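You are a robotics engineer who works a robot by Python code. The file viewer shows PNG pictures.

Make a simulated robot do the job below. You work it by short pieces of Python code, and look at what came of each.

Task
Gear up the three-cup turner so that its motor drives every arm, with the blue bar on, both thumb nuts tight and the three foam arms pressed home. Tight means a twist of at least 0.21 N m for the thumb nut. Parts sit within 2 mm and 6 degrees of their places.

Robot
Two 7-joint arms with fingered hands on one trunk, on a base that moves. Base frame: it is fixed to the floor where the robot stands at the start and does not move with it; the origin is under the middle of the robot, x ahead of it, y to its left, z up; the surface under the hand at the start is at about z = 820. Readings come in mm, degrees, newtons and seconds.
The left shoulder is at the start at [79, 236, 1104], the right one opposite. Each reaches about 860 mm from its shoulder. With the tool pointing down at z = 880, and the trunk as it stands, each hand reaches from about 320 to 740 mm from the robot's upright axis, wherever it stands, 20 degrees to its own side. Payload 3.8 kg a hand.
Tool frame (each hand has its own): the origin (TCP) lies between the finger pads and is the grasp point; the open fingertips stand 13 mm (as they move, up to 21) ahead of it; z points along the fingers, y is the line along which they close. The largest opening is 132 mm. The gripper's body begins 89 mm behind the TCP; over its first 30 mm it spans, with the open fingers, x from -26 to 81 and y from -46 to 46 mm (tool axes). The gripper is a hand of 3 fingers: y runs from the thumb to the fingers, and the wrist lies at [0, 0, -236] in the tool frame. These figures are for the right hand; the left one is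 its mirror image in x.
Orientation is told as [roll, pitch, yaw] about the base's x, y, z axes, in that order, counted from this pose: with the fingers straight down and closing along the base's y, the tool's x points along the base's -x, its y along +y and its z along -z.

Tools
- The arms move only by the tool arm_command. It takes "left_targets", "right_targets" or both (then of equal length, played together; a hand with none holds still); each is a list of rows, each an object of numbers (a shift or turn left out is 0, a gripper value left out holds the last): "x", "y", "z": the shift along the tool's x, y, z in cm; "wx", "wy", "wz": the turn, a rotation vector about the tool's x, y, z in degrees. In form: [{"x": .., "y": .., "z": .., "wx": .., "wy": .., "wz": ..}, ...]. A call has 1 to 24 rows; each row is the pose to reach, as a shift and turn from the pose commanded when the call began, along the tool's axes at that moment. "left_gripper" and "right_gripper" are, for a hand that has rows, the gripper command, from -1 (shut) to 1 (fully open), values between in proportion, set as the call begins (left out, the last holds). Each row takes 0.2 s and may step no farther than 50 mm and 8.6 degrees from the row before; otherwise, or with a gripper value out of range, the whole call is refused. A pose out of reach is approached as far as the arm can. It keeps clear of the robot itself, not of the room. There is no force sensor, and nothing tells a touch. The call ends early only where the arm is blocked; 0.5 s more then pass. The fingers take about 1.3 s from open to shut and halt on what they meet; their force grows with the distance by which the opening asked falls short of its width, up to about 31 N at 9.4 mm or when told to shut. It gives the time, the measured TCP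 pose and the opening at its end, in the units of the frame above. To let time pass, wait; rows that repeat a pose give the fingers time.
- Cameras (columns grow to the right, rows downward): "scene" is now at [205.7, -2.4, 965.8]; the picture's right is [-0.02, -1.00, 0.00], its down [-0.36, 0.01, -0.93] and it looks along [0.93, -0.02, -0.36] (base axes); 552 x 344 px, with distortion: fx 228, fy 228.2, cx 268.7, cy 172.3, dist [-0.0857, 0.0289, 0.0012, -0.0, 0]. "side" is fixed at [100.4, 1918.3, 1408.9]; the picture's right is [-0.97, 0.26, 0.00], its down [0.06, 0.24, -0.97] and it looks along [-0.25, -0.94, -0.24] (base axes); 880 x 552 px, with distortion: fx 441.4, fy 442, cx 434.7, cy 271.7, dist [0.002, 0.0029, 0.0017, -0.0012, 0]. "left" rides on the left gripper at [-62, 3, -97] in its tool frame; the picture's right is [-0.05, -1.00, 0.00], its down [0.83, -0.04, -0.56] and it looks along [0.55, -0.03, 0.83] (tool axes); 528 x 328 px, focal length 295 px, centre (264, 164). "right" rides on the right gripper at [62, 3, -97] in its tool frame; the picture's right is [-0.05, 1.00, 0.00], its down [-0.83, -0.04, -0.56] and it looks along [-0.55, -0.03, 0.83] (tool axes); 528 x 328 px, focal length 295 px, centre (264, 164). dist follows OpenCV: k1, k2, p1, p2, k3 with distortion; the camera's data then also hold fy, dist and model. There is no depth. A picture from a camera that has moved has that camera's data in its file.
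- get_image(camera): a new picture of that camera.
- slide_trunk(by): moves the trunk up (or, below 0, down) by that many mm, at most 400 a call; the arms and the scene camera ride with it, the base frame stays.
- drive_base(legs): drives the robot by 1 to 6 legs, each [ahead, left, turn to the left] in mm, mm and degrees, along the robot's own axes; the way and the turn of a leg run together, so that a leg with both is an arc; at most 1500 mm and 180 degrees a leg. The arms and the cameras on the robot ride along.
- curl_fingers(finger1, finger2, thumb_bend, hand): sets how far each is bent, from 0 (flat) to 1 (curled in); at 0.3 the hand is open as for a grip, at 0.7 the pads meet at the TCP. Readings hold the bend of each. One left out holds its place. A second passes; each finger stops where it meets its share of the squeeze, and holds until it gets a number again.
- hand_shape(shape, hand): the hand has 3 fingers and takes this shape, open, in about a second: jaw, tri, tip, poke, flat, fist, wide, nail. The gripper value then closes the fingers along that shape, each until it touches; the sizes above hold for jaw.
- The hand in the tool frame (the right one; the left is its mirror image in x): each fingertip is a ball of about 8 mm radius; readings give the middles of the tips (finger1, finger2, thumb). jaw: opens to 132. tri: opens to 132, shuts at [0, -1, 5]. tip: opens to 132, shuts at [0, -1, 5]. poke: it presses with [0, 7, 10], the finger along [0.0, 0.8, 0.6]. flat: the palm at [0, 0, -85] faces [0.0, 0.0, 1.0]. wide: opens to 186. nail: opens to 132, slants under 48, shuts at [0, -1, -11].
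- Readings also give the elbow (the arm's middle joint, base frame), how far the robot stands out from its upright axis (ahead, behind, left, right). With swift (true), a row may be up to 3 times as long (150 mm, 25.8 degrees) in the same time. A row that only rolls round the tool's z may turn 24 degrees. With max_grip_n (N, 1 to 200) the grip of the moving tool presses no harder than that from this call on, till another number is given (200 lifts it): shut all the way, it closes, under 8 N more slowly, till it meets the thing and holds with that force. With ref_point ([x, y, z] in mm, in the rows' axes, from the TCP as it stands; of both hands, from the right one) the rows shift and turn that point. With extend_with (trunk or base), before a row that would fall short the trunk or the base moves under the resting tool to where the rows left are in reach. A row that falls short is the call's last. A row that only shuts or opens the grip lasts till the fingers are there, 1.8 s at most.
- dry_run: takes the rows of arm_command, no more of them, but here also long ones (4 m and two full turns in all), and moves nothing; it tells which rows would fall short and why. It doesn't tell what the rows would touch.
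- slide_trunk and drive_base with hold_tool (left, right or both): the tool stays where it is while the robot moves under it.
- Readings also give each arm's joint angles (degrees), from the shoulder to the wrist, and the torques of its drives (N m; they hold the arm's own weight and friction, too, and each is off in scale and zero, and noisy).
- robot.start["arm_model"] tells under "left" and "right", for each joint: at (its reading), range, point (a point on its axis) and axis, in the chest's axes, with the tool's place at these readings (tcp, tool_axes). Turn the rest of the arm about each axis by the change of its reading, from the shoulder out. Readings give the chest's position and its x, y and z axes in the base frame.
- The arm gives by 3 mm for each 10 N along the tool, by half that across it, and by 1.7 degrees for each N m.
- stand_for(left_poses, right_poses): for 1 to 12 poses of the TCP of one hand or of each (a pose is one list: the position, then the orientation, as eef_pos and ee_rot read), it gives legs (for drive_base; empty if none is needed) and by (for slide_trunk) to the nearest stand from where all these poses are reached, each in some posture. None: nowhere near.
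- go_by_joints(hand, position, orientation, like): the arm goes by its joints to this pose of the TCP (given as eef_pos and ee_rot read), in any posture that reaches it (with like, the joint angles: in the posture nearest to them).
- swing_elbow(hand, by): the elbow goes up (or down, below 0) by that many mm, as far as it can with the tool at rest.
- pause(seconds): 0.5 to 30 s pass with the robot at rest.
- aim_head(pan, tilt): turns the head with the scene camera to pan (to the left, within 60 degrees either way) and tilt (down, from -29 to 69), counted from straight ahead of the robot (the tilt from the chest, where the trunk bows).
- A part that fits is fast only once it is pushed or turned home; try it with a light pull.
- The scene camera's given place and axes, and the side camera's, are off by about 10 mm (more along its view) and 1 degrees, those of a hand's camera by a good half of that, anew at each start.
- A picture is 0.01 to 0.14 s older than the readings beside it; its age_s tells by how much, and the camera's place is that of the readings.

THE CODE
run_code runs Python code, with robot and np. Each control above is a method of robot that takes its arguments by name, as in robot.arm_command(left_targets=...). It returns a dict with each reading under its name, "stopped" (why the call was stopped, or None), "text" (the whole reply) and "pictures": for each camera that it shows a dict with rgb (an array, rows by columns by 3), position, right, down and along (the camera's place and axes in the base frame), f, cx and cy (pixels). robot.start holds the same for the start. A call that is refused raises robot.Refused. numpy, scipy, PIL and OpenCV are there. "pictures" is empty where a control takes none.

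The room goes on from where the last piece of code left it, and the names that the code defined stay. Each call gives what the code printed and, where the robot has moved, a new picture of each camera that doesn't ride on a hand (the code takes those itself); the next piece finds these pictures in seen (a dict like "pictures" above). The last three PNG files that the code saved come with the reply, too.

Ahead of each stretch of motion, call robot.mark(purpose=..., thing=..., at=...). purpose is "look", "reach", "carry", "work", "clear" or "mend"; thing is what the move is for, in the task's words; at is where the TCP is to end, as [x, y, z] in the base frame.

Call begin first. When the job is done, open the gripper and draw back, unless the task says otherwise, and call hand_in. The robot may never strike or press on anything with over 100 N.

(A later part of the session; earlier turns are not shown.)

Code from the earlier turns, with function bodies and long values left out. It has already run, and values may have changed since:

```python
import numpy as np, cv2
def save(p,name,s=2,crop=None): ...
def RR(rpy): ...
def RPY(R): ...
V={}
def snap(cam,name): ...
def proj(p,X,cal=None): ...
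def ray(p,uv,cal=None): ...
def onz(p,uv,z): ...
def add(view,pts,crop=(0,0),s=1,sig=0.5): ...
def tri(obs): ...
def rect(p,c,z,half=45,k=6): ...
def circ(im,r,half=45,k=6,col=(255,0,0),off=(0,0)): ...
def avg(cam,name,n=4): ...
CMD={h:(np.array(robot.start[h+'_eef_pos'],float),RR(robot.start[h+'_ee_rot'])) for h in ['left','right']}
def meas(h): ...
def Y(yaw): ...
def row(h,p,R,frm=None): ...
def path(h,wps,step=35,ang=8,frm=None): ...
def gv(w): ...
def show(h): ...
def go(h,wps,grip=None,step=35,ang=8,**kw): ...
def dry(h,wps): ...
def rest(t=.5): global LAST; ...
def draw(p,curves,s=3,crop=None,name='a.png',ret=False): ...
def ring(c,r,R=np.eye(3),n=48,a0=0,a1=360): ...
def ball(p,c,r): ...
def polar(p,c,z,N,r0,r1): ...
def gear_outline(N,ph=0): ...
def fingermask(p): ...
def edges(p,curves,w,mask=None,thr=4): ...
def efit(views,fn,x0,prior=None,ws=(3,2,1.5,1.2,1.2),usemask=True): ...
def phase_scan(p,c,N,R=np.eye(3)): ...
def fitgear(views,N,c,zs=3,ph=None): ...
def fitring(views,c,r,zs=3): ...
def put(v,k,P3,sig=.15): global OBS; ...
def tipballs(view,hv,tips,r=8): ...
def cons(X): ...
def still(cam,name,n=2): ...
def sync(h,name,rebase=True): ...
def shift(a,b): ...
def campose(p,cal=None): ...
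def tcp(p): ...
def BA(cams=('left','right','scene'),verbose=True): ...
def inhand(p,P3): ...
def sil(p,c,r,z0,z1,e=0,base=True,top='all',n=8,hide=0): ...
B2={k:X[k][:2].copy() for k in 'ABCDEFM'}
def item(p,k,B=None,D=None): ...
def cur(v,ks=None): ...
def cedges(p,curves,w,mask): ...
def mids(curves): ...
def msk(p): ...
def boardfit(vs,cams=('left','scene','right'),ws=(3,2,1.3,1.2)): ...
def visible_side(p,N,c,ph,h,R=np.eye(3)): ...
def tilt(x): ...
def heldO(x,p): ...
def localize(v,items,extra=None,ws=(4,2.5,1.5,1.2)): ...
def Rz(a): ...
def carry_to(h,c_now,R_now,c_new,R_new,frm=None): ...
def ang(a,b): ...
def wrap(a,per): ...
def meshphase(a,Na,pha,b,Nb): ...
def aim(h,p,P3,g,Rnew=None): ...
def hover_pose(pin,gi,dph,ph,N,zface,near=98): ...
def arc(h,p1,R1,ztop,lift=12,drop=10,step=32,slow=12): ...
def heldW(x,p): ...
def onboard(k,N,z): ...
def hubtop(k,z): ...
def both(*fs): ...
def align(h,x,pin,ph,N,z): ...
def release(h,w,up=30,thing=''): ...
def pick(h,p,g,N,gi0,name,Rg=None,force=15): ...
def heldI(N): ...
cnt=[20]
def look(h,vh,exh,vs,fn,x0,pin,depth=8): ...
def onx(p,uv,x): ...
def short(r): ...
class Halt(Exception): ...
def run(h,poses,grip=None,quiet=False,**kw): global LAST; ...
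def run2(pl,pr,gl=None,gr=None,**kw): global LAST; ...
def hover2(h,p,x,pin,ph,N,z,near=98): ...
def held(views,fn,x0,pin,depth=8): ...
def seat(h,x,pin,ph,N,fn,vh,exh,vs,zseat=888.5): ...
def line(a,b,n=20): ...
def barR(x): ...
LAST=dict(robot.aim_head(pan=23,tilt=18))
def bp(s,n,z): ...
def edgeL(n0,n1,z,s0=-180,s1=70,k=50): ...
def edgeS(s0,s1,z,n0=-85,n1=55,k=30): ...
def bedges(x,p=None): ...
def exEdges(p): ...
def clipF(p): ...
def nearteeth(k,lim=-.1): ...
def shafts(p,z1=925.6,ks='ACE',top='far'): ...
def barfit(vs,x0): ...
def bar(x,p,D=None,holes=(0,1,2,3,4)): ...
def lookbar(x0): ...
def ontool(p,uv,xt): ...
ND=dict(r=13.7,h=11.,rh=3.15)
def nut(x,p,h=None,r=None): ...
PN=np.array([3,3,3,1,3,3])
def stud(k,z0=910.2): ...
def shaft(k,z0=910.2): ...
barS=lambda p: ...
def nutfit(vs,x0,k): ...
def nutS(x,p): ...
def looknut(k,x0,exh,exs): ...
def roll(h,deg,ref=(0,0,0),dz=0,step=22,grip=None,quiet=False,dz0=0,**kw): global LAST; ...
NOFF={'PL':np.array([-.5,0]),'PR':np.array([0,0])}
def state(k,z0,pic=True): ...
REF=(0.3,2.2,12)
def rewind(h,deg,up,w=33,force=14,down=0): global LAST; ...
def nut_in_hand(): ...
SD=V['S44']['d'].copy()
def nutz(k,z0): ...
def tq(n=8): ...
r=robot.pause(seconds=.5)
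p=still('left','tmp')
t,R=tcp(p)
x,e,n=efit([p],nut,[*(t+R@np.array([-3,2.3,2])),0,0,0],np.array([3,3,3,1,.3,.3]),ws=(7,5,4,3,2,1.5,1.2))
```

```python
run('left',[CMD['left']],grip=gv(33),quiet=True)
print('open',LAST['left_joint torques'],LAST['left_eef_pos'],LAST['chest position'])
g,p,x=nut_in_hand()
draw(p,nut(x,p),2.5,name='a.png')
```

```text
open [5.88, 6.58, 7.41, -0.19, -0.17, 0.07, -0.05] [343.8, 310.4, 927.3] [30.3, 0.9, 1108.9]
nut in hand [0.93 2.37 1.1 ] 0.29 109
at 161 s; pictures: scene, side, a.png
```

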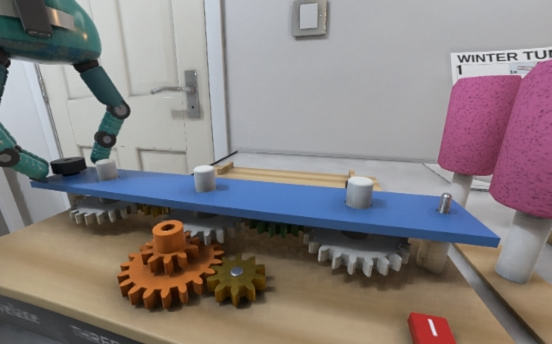

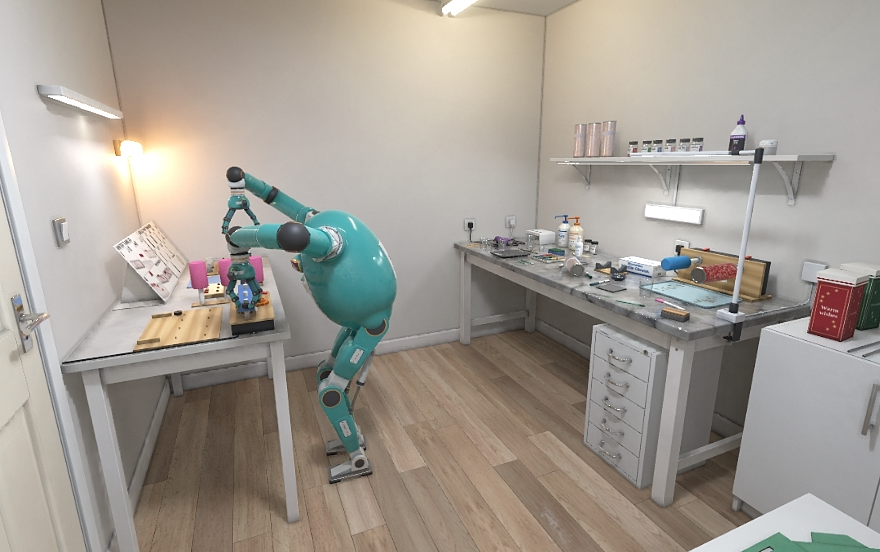

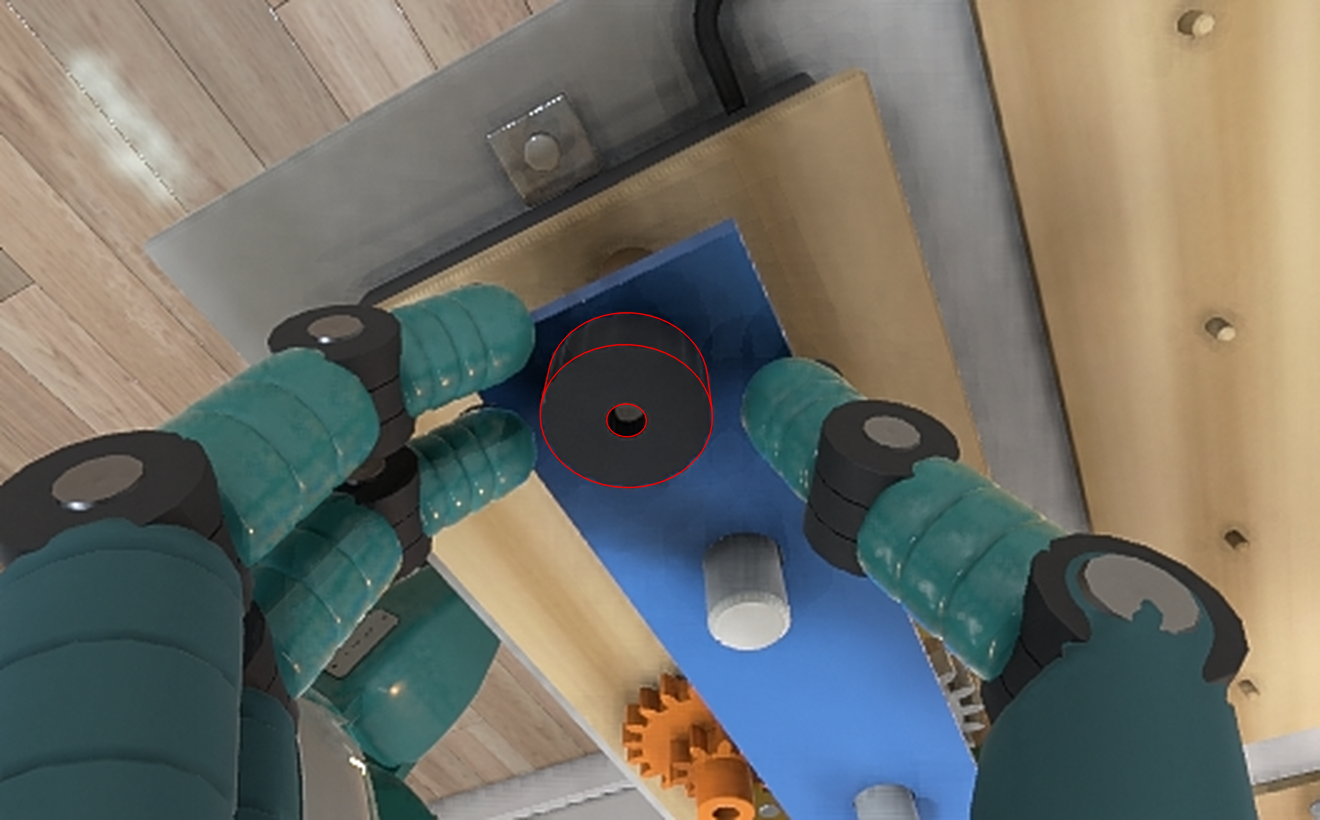

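```python
run('left',[CMD['left']],grip=-1,max_grip_n=24,quiet=True)
print('closed',LAST['left_width'],LAST['left_joint torques'])
pa=still('left','Na')
for i in range(2):
    roll('left',22,REF,dz=0,step=11,quiet=True)
    print(i,LAST['left_ee_rot'],LAST['left_eef_pos'],CMD['left'][0],LAST['left_joint torques'],LAST['left_width'],LAST['left_fingertips'])
    if tq()<-.45: break
p=still('left','Nb'); t,R=tcp(p)
x,e,n=efit([p],nut,[*(t+R@np.array([-1,2.3,1])),0,0,0],np.array([3,3,3,1,.3,.3]),ws=(7,5,4,3,2,1.5,1.2)); print(inhand(p,x[:3]),x,e,n,t)
save(pa,'a.png',8,(190,100,310,220)); save(p,'b.png',8,(190,100,310,220))
```

```text
closed 20.0 [5.56, 6.74, 7.15, -0.43, -0.35, 0.03, -0.08]
0 [0.0, 0.0, 47.0] [341.7, 308.0, 926.9] [342.33 308.22 925.65] [5.86, 7.72, 7.8, -1.32, -1.2, 0.44, -0.25] 19.3 [[-11.9, 18.5, 5.5], [11.4, 16.0, 5.3], [0.5, -16.9, 3.5]]
1 [0.1, 0.4, 24.7] [337.7, 306.4, 927.0] [341.72 307.64 925.64] [6.62, 9.45, 9.01, -3.75, -3.01, 0.16, -0.28] 19.0 [[-11.4, 18.9, 5.2], [12.1, 12.1, 4.6], [0.4, -17.1, 2.5]]
[0.9  0.25 5.51] [338.01 306.82 921.66   0.    -0.01   0.06] 0.27151363004684503 25 [338.96 306.97 927.16]
at 164 s; pictures: scene, side, a.png, b.png
```

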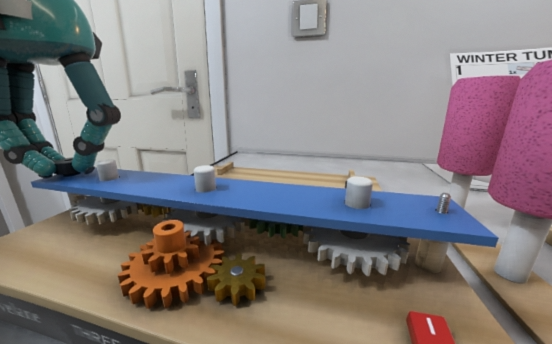

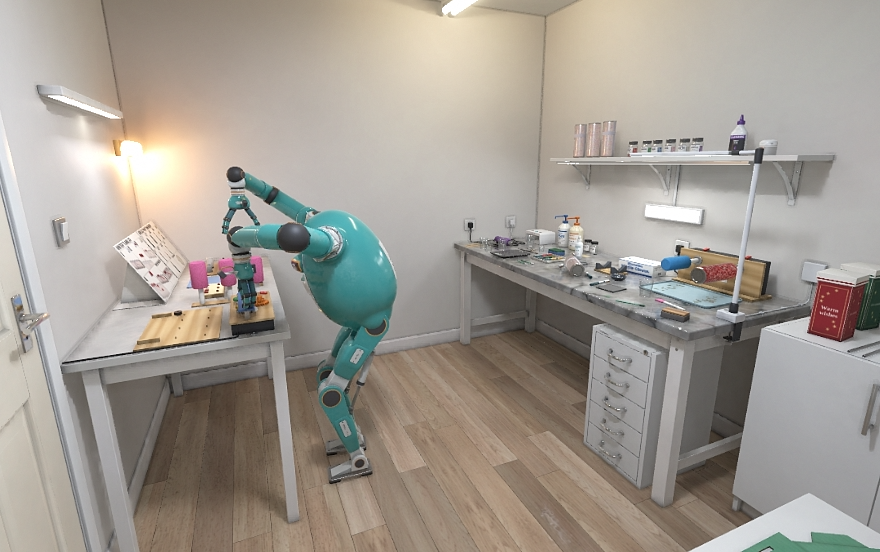

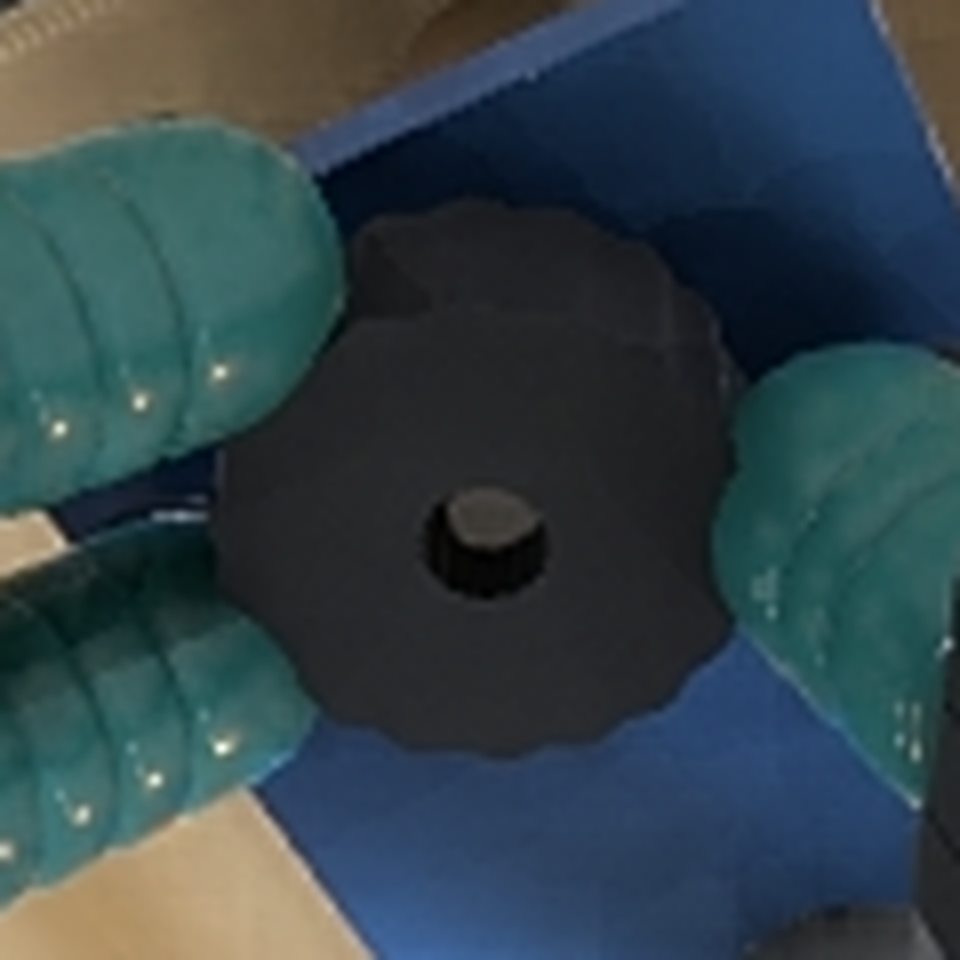

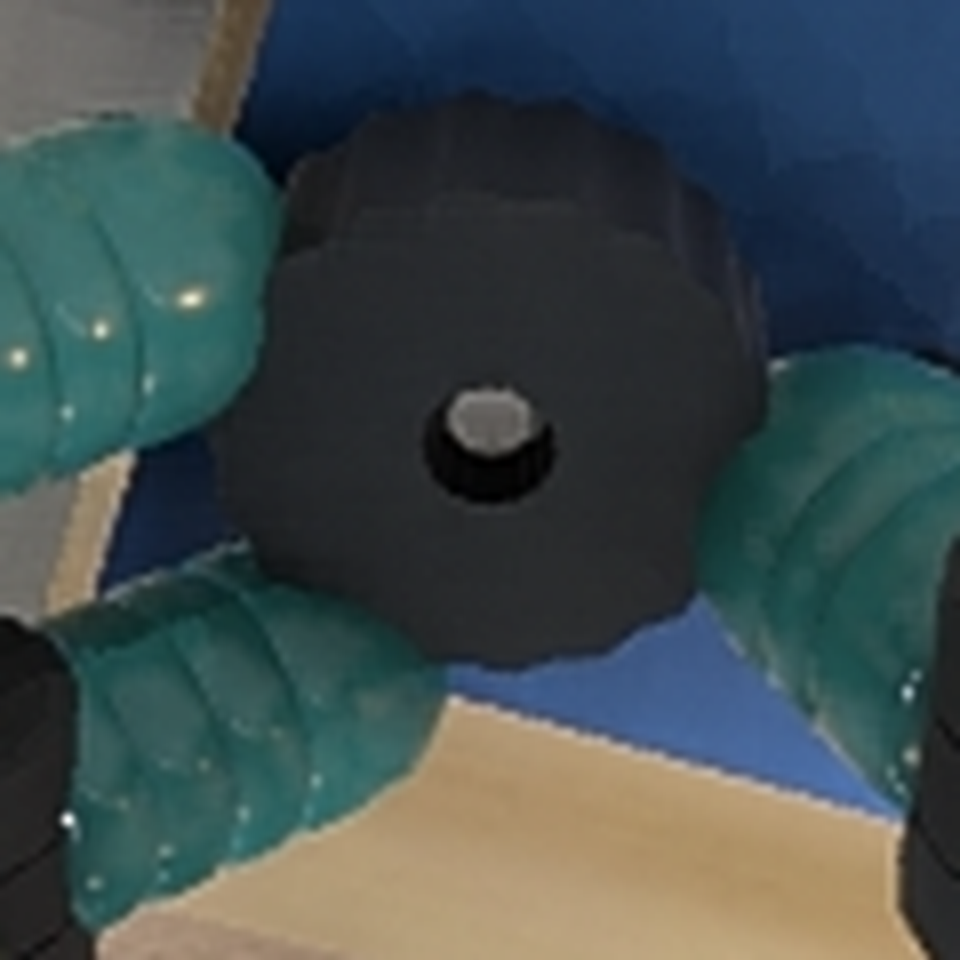

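```python
for i in range(3):
    roll('left',16,REF,dz=0,step=8,quiet=True)
    print(i,LAST['left_ee_rot'],LAST['left_eef_pos'],CMD['left'][0],LAST['left_joint torques'],LAST['left_width'],LAST['left_fingertips'])
    if tq()<-.47 or abs(LAST['left_joint torques'][4])>5.5 or abs(LAST['left_joint torques'][5])>5.5: break
p=still('left','Nc'); t,R=tcp(p)
x,e,n=efit([p],nut,[*(t+R@np.array([-4.5,2.8,1.5])),0,0,0],np.array([3,3,3,1,.3,.3]),ws=(7,5,4,3,2,1.5,1.2)); print(inhand(p,x[:3]),x,e,n,t)
save(p,'b.png',8,(190,100,310,220))
```

```text
0 [0.0, 0.2, 9.3] [336.3, 306.6, 926.6] [341.16 307.38 925.64] [7.29, 8.32, 9.25, -3.33, -2.96, -0.58, -0.48] 18.9 [[-12.1, 21.4, 4.9], [12.5, 10.7, 3.9], [0.4, -17.1, 2.5]]
[-5.61  2.64  0.84] [341.66 310.57 925.66  -0.    -0.11  -0.03] 0.2905290120418564 71 [336.55 307.07 926.52]
at 165 s; pictures: scene, side, b.png
```

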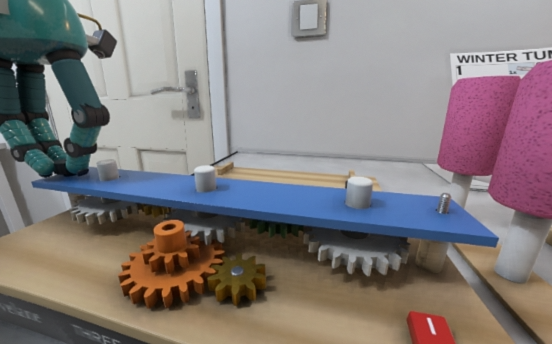

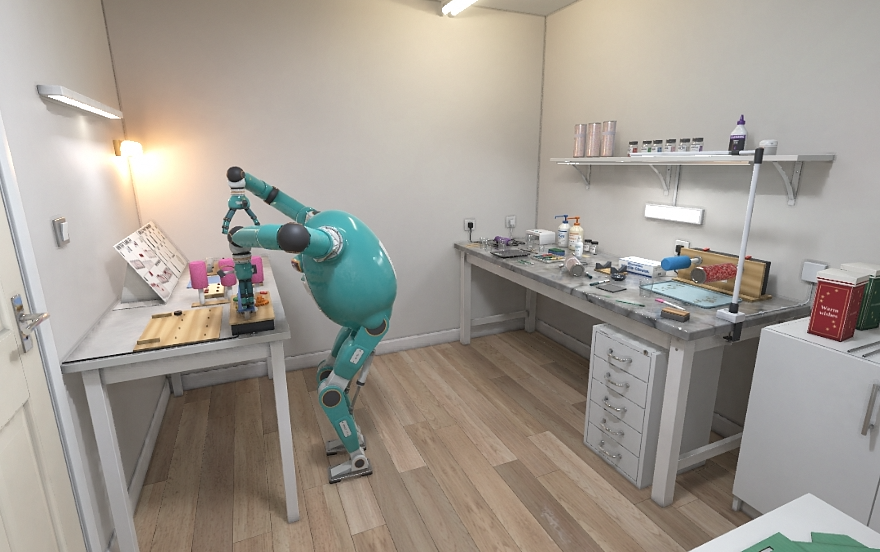

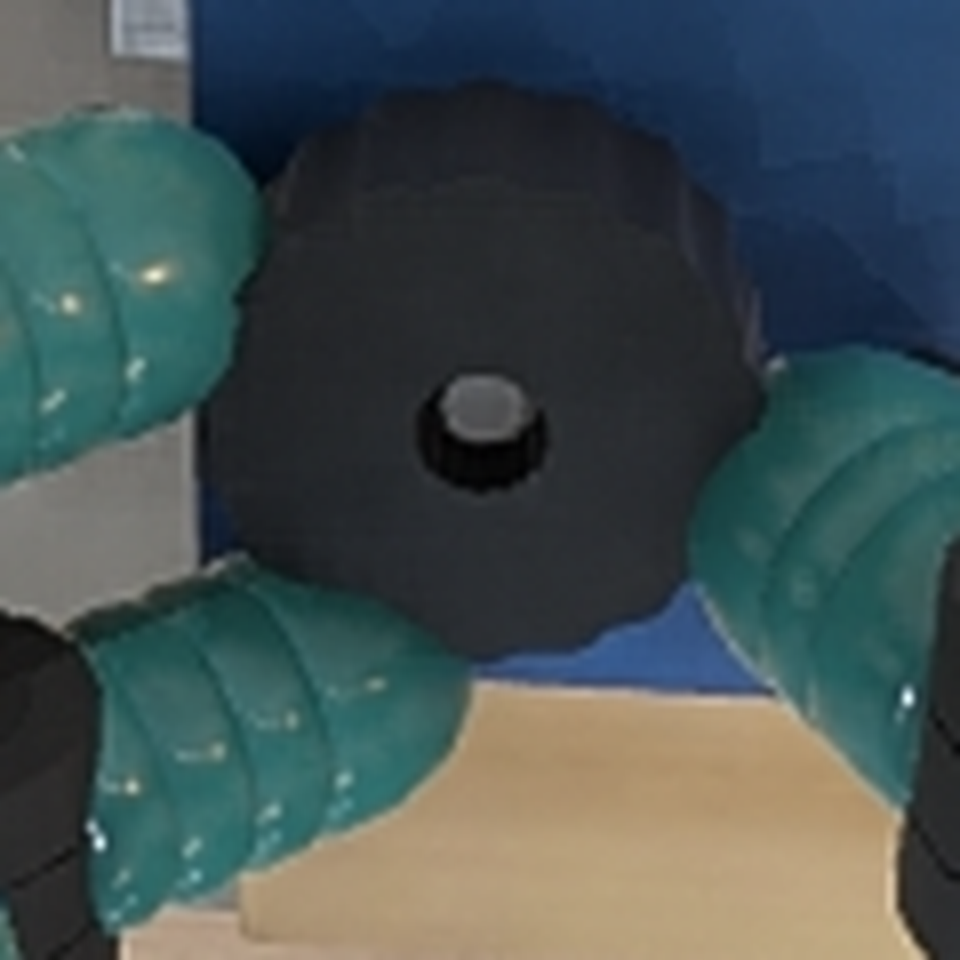

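```python
print(PN,NOFF)
N2=np.array([627.6,52.6,841.])
R8=Y(8)
ph=N2+[0,0,30]-R8@np.array([0,1.4,0])
dry('left',[(CMD['left'][0]+[0,0,45],CMD['left'][1]),(np.r_[ph[:2],970],R8),(ph,R8),(ph-[0,0,30],R8)])
r=robot.pause(seconds=.5); print(r['left_joint torques'])
if r['left_joint torques'][6]<-.36:
    p0,Rc=CMD['left']
    robot.mark(purpose='clear',thing='thumb nut',at=(p0+[0,0,20]).tolist())
    run('left',[CMD['left']],grip=gv(34),quiet=True); print('open',LAST['left_joint torques'])
    go('left',[(p0+[0,0,10],Rc,10),(p0+[0,0,22],Rc,12)],quiet=True)
    robot.mark(purpose='reach',thing='second thumb nut',at=N2.tolist())
    run('left',arc('left',ph,R8,980,lift=0,drop=14,step=36,slow=14),grip=gv(42))
    p=still('left','HN2'); save(p,'a.png',2.5)
```

```text
[3 3 3 1 3 3] {'PL': array([0., 0.]), 'PR': array([0, 0])}
every row is in reach
left fingertips at the last pose, as now bent (base frame): [[636.0, 75.0, 837.0], [614.0, 60.0, 838.0], [630.0, 35.0, 839.0]]
[8.16, 8.54, 9.62, -3.98, -2.98, -0.61, -0.43]
open [5.57, 7.5, 7.11, 0.34, -0.15, 0.04, -0.03]
left t 171.0 pos [626.3, 51.5, 869.0] rot [-0.1, 0.1, 7.8] cmd [627.79  51.21 871.  ] [0. 0. 8.] w 41.1 stopped None
  tips [[-12.5, 30.0, 6.0], [12.2, 29.1, 4.8], [-0.1, -29.5, 4.1]] q [107.0, 29.9, -70.1, 53.6, -93.9, 90.8, -35.9] tau [17.75, 5.32, 7.11, 1.55, -0.17, 0.03, -0.01] chest [30.6, 0.3, 1110.0]
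at 171 s; pictures: scene, side, a.png
```

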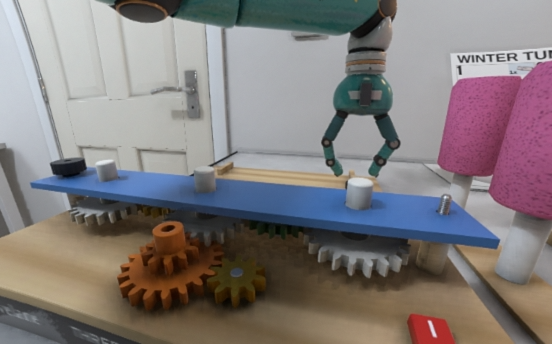

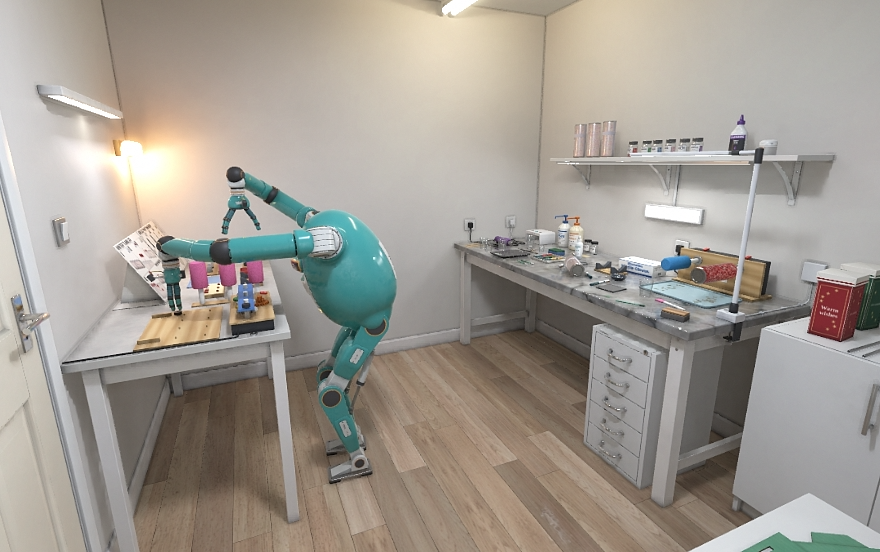

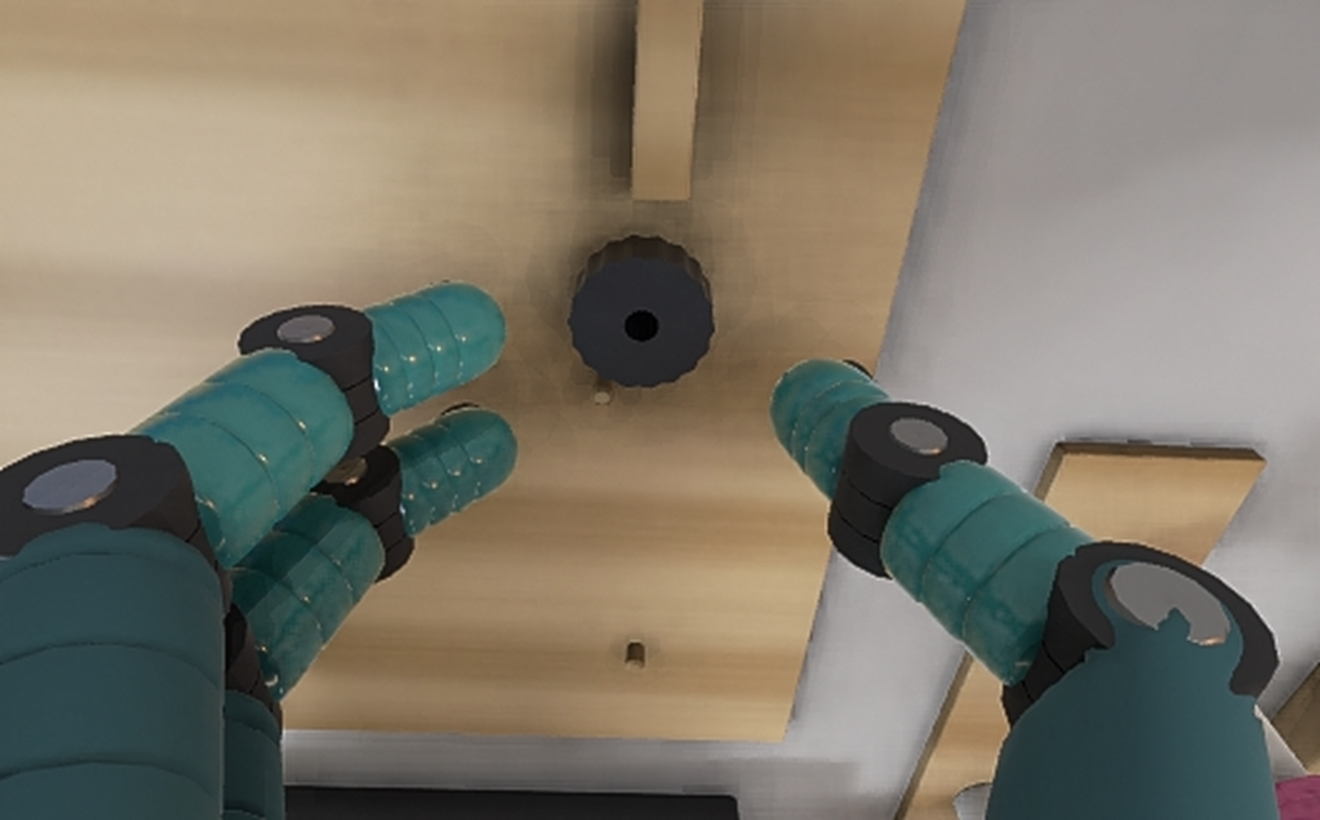

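```python
p=V['HN2']; t,R=tcp(p)
c0=onz(p,(641/2.5,325/2.5),841) if True else None
print(c0,t,ND)
x,e,n=efit([p],nut,[*c0,0,0,0],np.array([3,3,3,1,.3,.3]),ws=(5,4,3,2,1.5,1.2)); print(x,e,n,inhand(p,x[:3]))
XN2=x.copy()
print('peg',onz(p,(602/2.5,398/2.5),x[2]-9),'block',onz(p,(634/2.5,199/2.5),x[2]-2),onz(p,(690/2.5,199/2.5),x[2]-2))
draw(p,nut(x,p),8,(200,60,320,180),'a.png')
```

```text
[629.77  52.69 841.  ] [628.03  51.81 870.01] {'r': 13.62, 'h': 10.8, 'rh': 3.15, 'rb': 8}
[629.58  52.51 841.03   0.    -0.2    0.03] 0.2561512674658471 116 [-1.68  0.49 28.98]
peg [606.54  57.45 832.03] block [652.51  57.75 839.03] [654.23  48.22 839.03]
at 171 s; pictures: a.png
```

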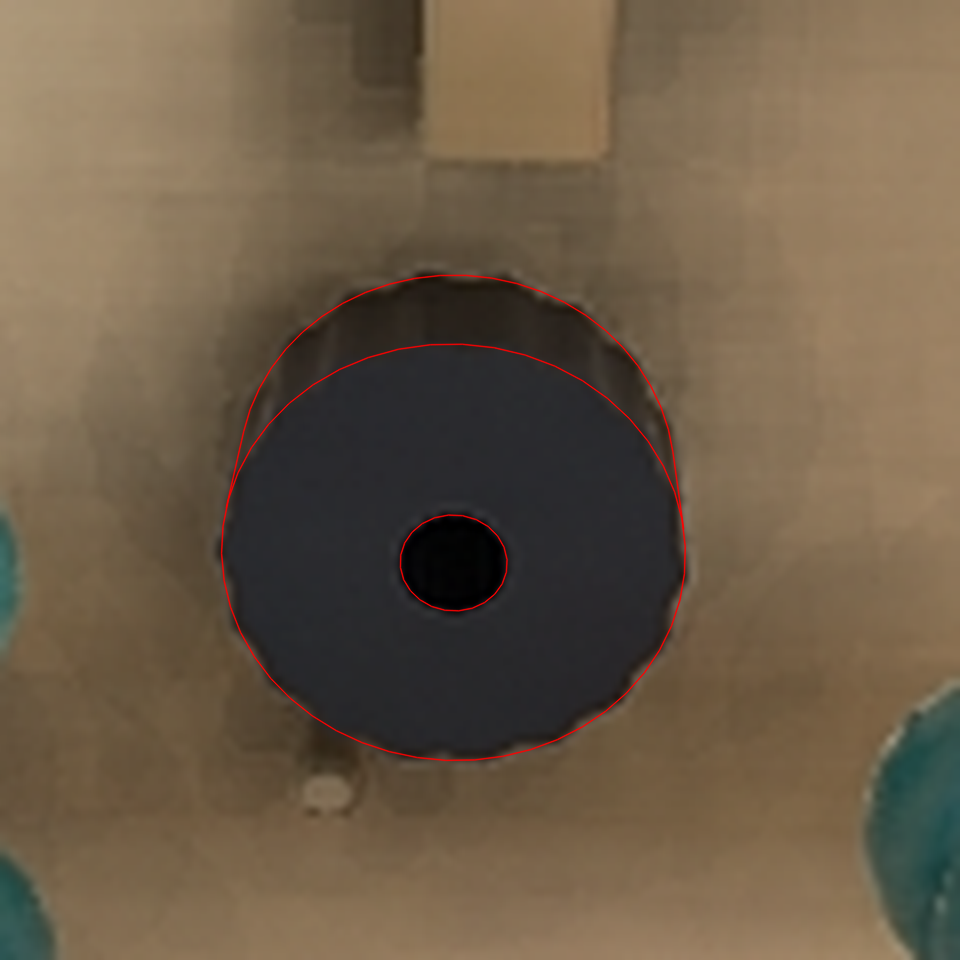

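```python
pg,Rg=aim('left',p,XN2[:3],[0.2,1.4,0.2]); print(pg,RPY(Rg))
robot.mark(purpose='reach',thing='second thumb nut',at=pg.tolist())
go('left',[(pg+[0,0,10],CMD['left'][1],12),(pg,CMD['left'][1],7)],grip=gv(38))
g,p,x=nut_in_hand()
draw(p,nut(x,p),2.5,name='a.png')
```

```text
[629.73  50.55 842.22] [0. 0. 8.]
left t 172.1 pos [629.1, 49.9, 842.0] rot [-0.1, 0.1, 7.9] cmd [629.73  50.55 842.22] [0. 0. 8.] w 39.9 stopped None
  tips [[-12.3, 26.7, 4.6], [11.5, 26.8, 4.6], [-0.2, -28.8, 3.5]] q [105.1, 28.5, -70.9, 51.7, -94.9, 88.3, -36.9] tau [17.58, 4.51, 6.88, 1.27, -0.14, 0.04, -0.13] chest [30.6, 0.2, 1110.0]
nut in hand [0.77 1.44 1.61] 0.31 113
at 172 s; pictures: scene, side, a.png
```

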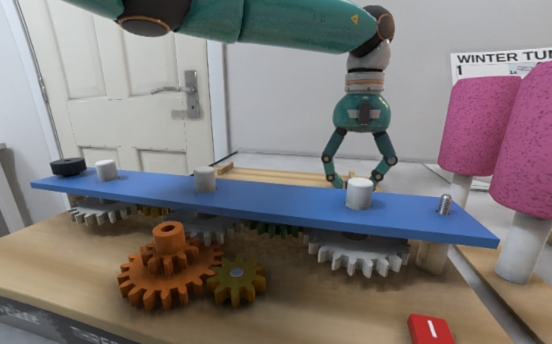

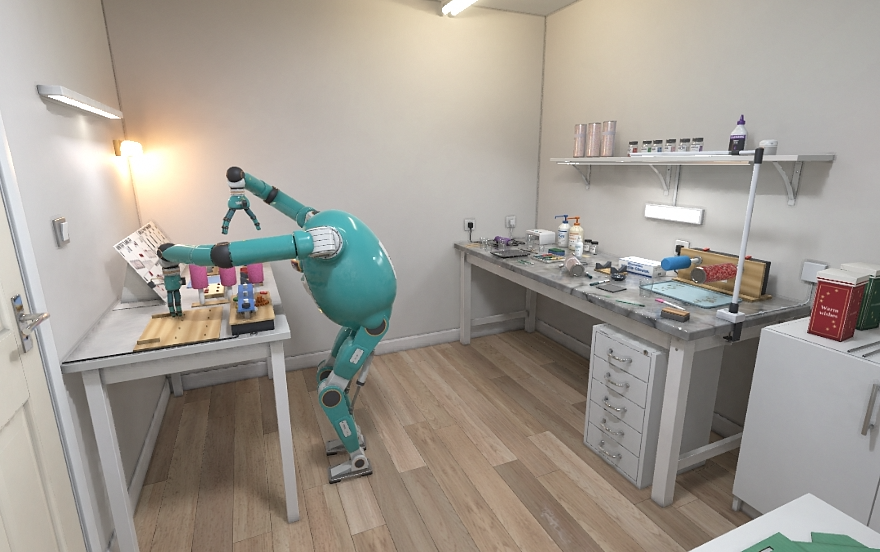

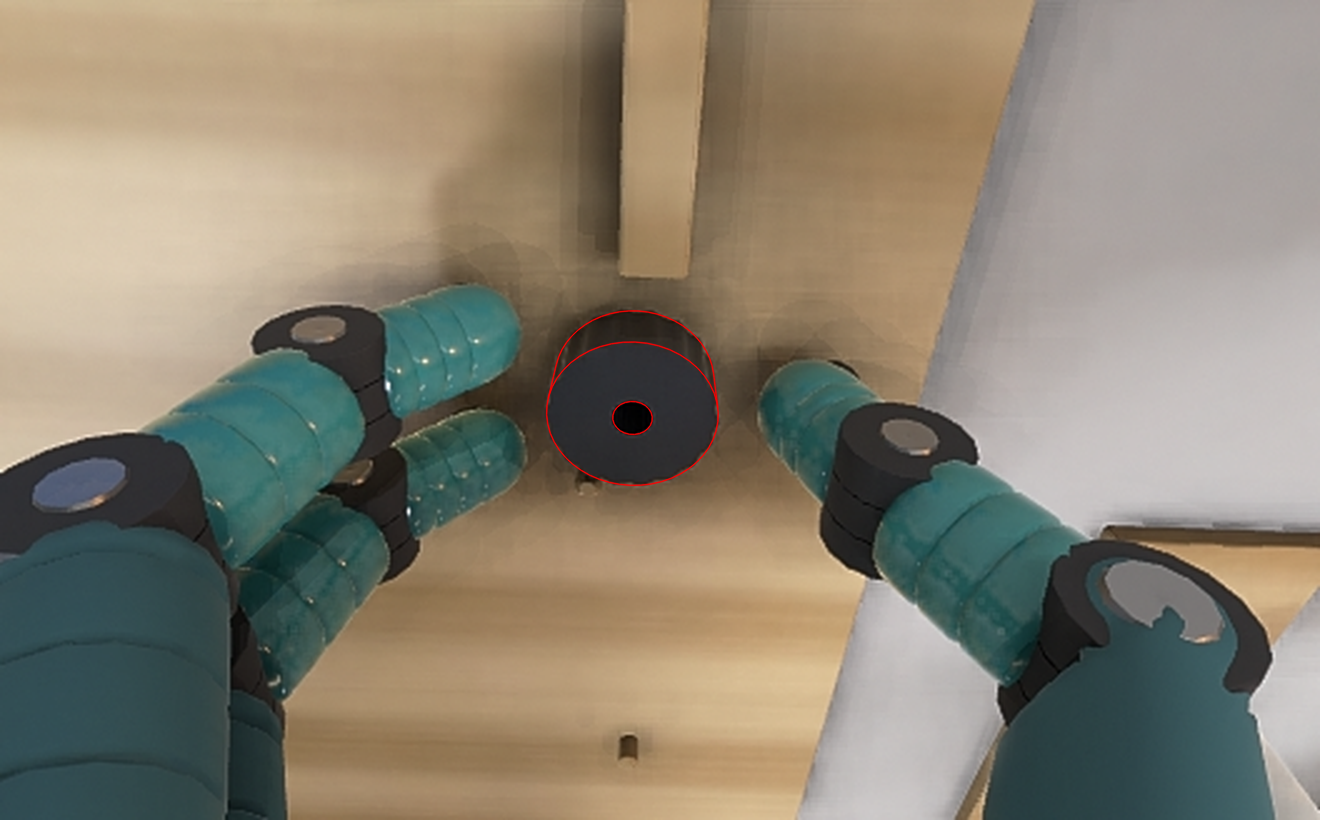

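```python
p0,Rc=CMD['left']
run('left',[(p0+[0,0,-1.0],Rc)],grip=-1,max_grip_n=14)
g,p,x=nut_in_hand()
x,e,n=efit([p],nut,x,PN,ws=(3,2,1.5,1.2)); print(x,e,n,inhand(p,x[:3]))
draw(p,nut(x,p),2.5,name='a.png')
R160=Y(155)
pt=np.r_[B2['PR'],946]-R160@g
print(pt)
dry('left',[(p0+[0,0,20],Rc),(np.r_[(p0[:2]+pt[:2])/2,975],Y(84)),(pt,R160),(pt-[0,0,20],R160),(pt-[0,0,20],Y(163))])
```

```text
left t 172.9 pos [629.7, 51.1, 840.3] rot [-0.1, 0.2, 7.9] cmd [629.73  50.55 841.22] [0. 0. 8.] w 26.0 stopped None
  tips [[-11.3, 20.2, 5.1], [12.5, 20.2, 4.2], [-0.2, -21.4, 3.8]] q [105.0, 28.5, -71.0, 51.7, -95.0, 88.2, -36.9] tau [17.53, 4.38, 6.72, 1.23, -0.19, -0.01, -0.07] chest [30.6, 0.2, 1110.0]
nut in hand [0.55 1.93 0.55] 0.29 90
[629.38  52.43 841.18  -0.     0.65   0.21] 0.2515419796172604 84 [ 0.15  1.88 -0.03]
[381.95  -6.01 946.55]
every row is in reach
left fingertips at the last pose, as now bent (base frame): [[364.0, -20.0, 923.0], [387.0, -27.0, 923.0], [388.0, 15.0, 924.0]]
at 173 s; pictures: scene, side, a.png
```

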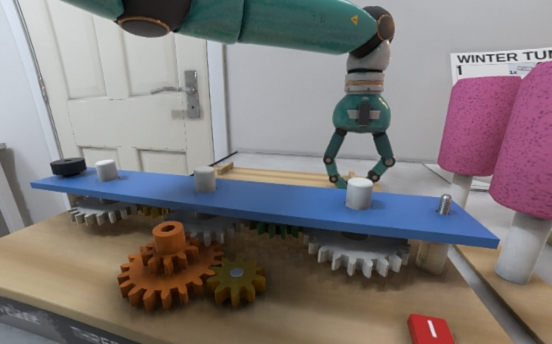

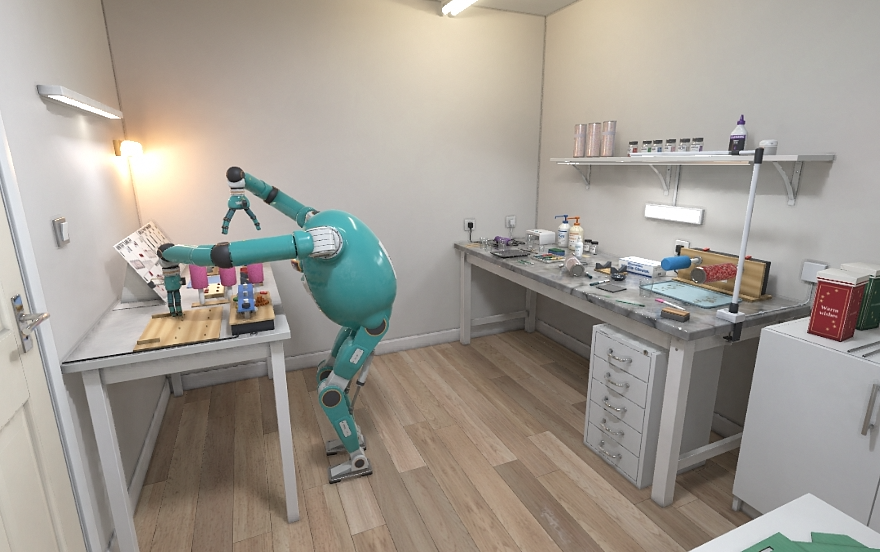

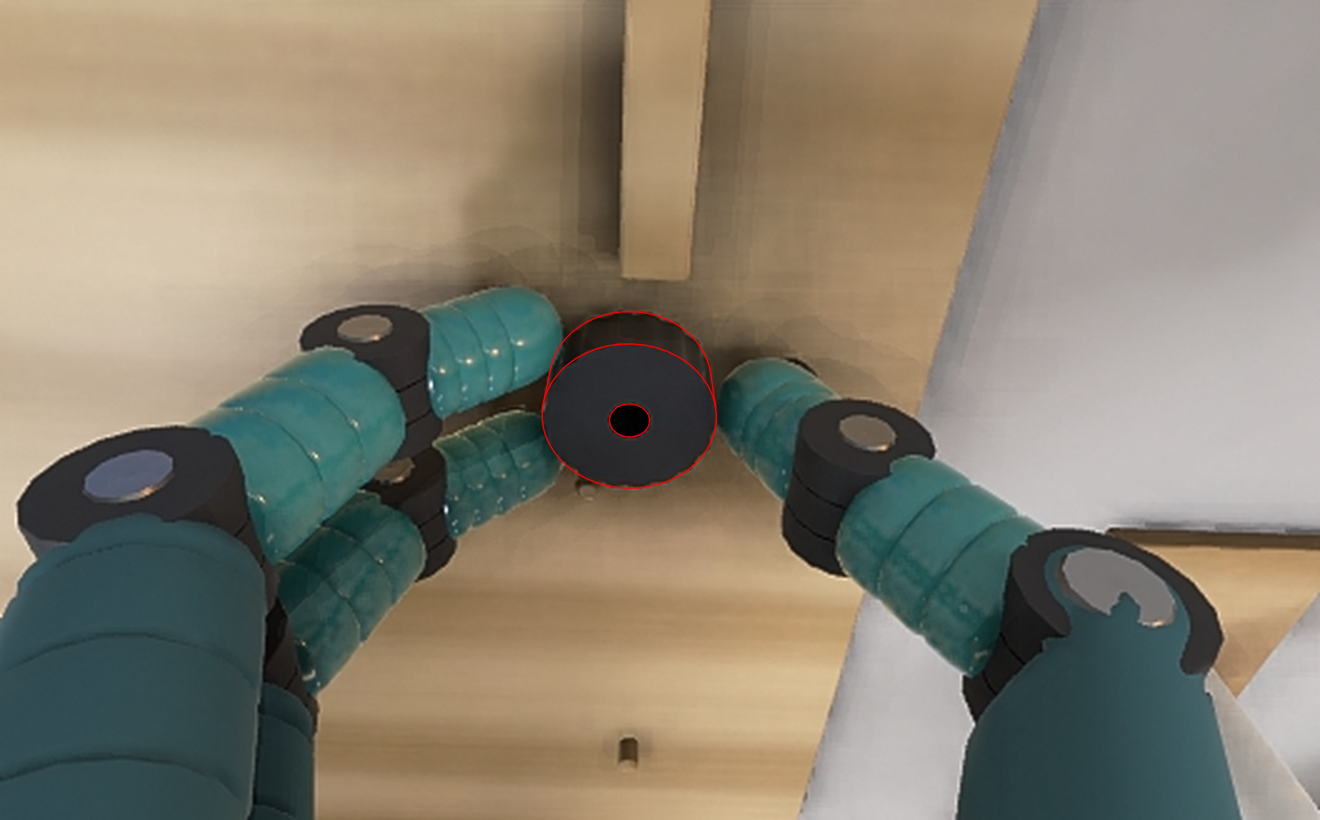

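```python
run('left',[CMD['left']],grip=-1,max_grip_n=14)
g,p,x=nut_in_hand()
if LAST['left_width']<23:
    R160=Y(158)
    pt=np.r_[B2['PR'],945]-R160@g
    robot.mark(purpose='carry',thing='second thumb nut',at=(pt-[0,0,16]).tolist())
    run('left',arc('left',pt,R160,975,lift=16,drop=8,step=30,slow=8))
    V['S45']['d']=SD.copy()
    cnt[0]+=1; a,b='H%d'%cnt[0],'S%d'%cnt[0]
    still('left',a); avg('scene',b,3); V[b]['d']=SD.copy(); print(a,b)
    save(V[a],'a.png',2.5); save(V[b],'b.png',8,(370,110,520,250))
```

```text
left t 173.6 pos [629.6, 51.0, 840.2] rot [-0.1, 0.2, 7.9] cmd [629.73  50.55 841.22] [0. 0. 8.] w 22.5 stopped None
  tips [[-12.3, 18.7, 4.7], [11.8, 19.0, 5.7], [-0.3, -18.1, 3.1]] q [105.0, 28.4, -71.0, 51.7, -95.0, 88.2, -36.9] tau [17.78, 4.53, 7.14, 1.32, -0.2, 0.12, -0.08] chest [30.6, 0.2, 1110.0]
nut in hand [ 0.59  2.55 -0.33] 0.21 72
left t 179.8 pos [382.5, -4.5, 946.7] rot [0.4, -0.3, 157.7] cmd [382.04  -5.41 944.67] [  0.   0. 158.] w 22.4 stopped None
  tips [[-12.3, 18.7, 4.7], [11.8, 19.0, 5.7], [-0.3, -18.1, 3.1]] q [112.3, 40.2, -66.9, 112.8, -82.1, 95.1, 165.5] tau [13.34, 4.11, 8.27, 0.19, -0.14, -0.01, -0.04] chest [30.7, 0.2, 1110.0]
H107 S107
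at 180 s; pictures: scene, side, a.png, b.png
```

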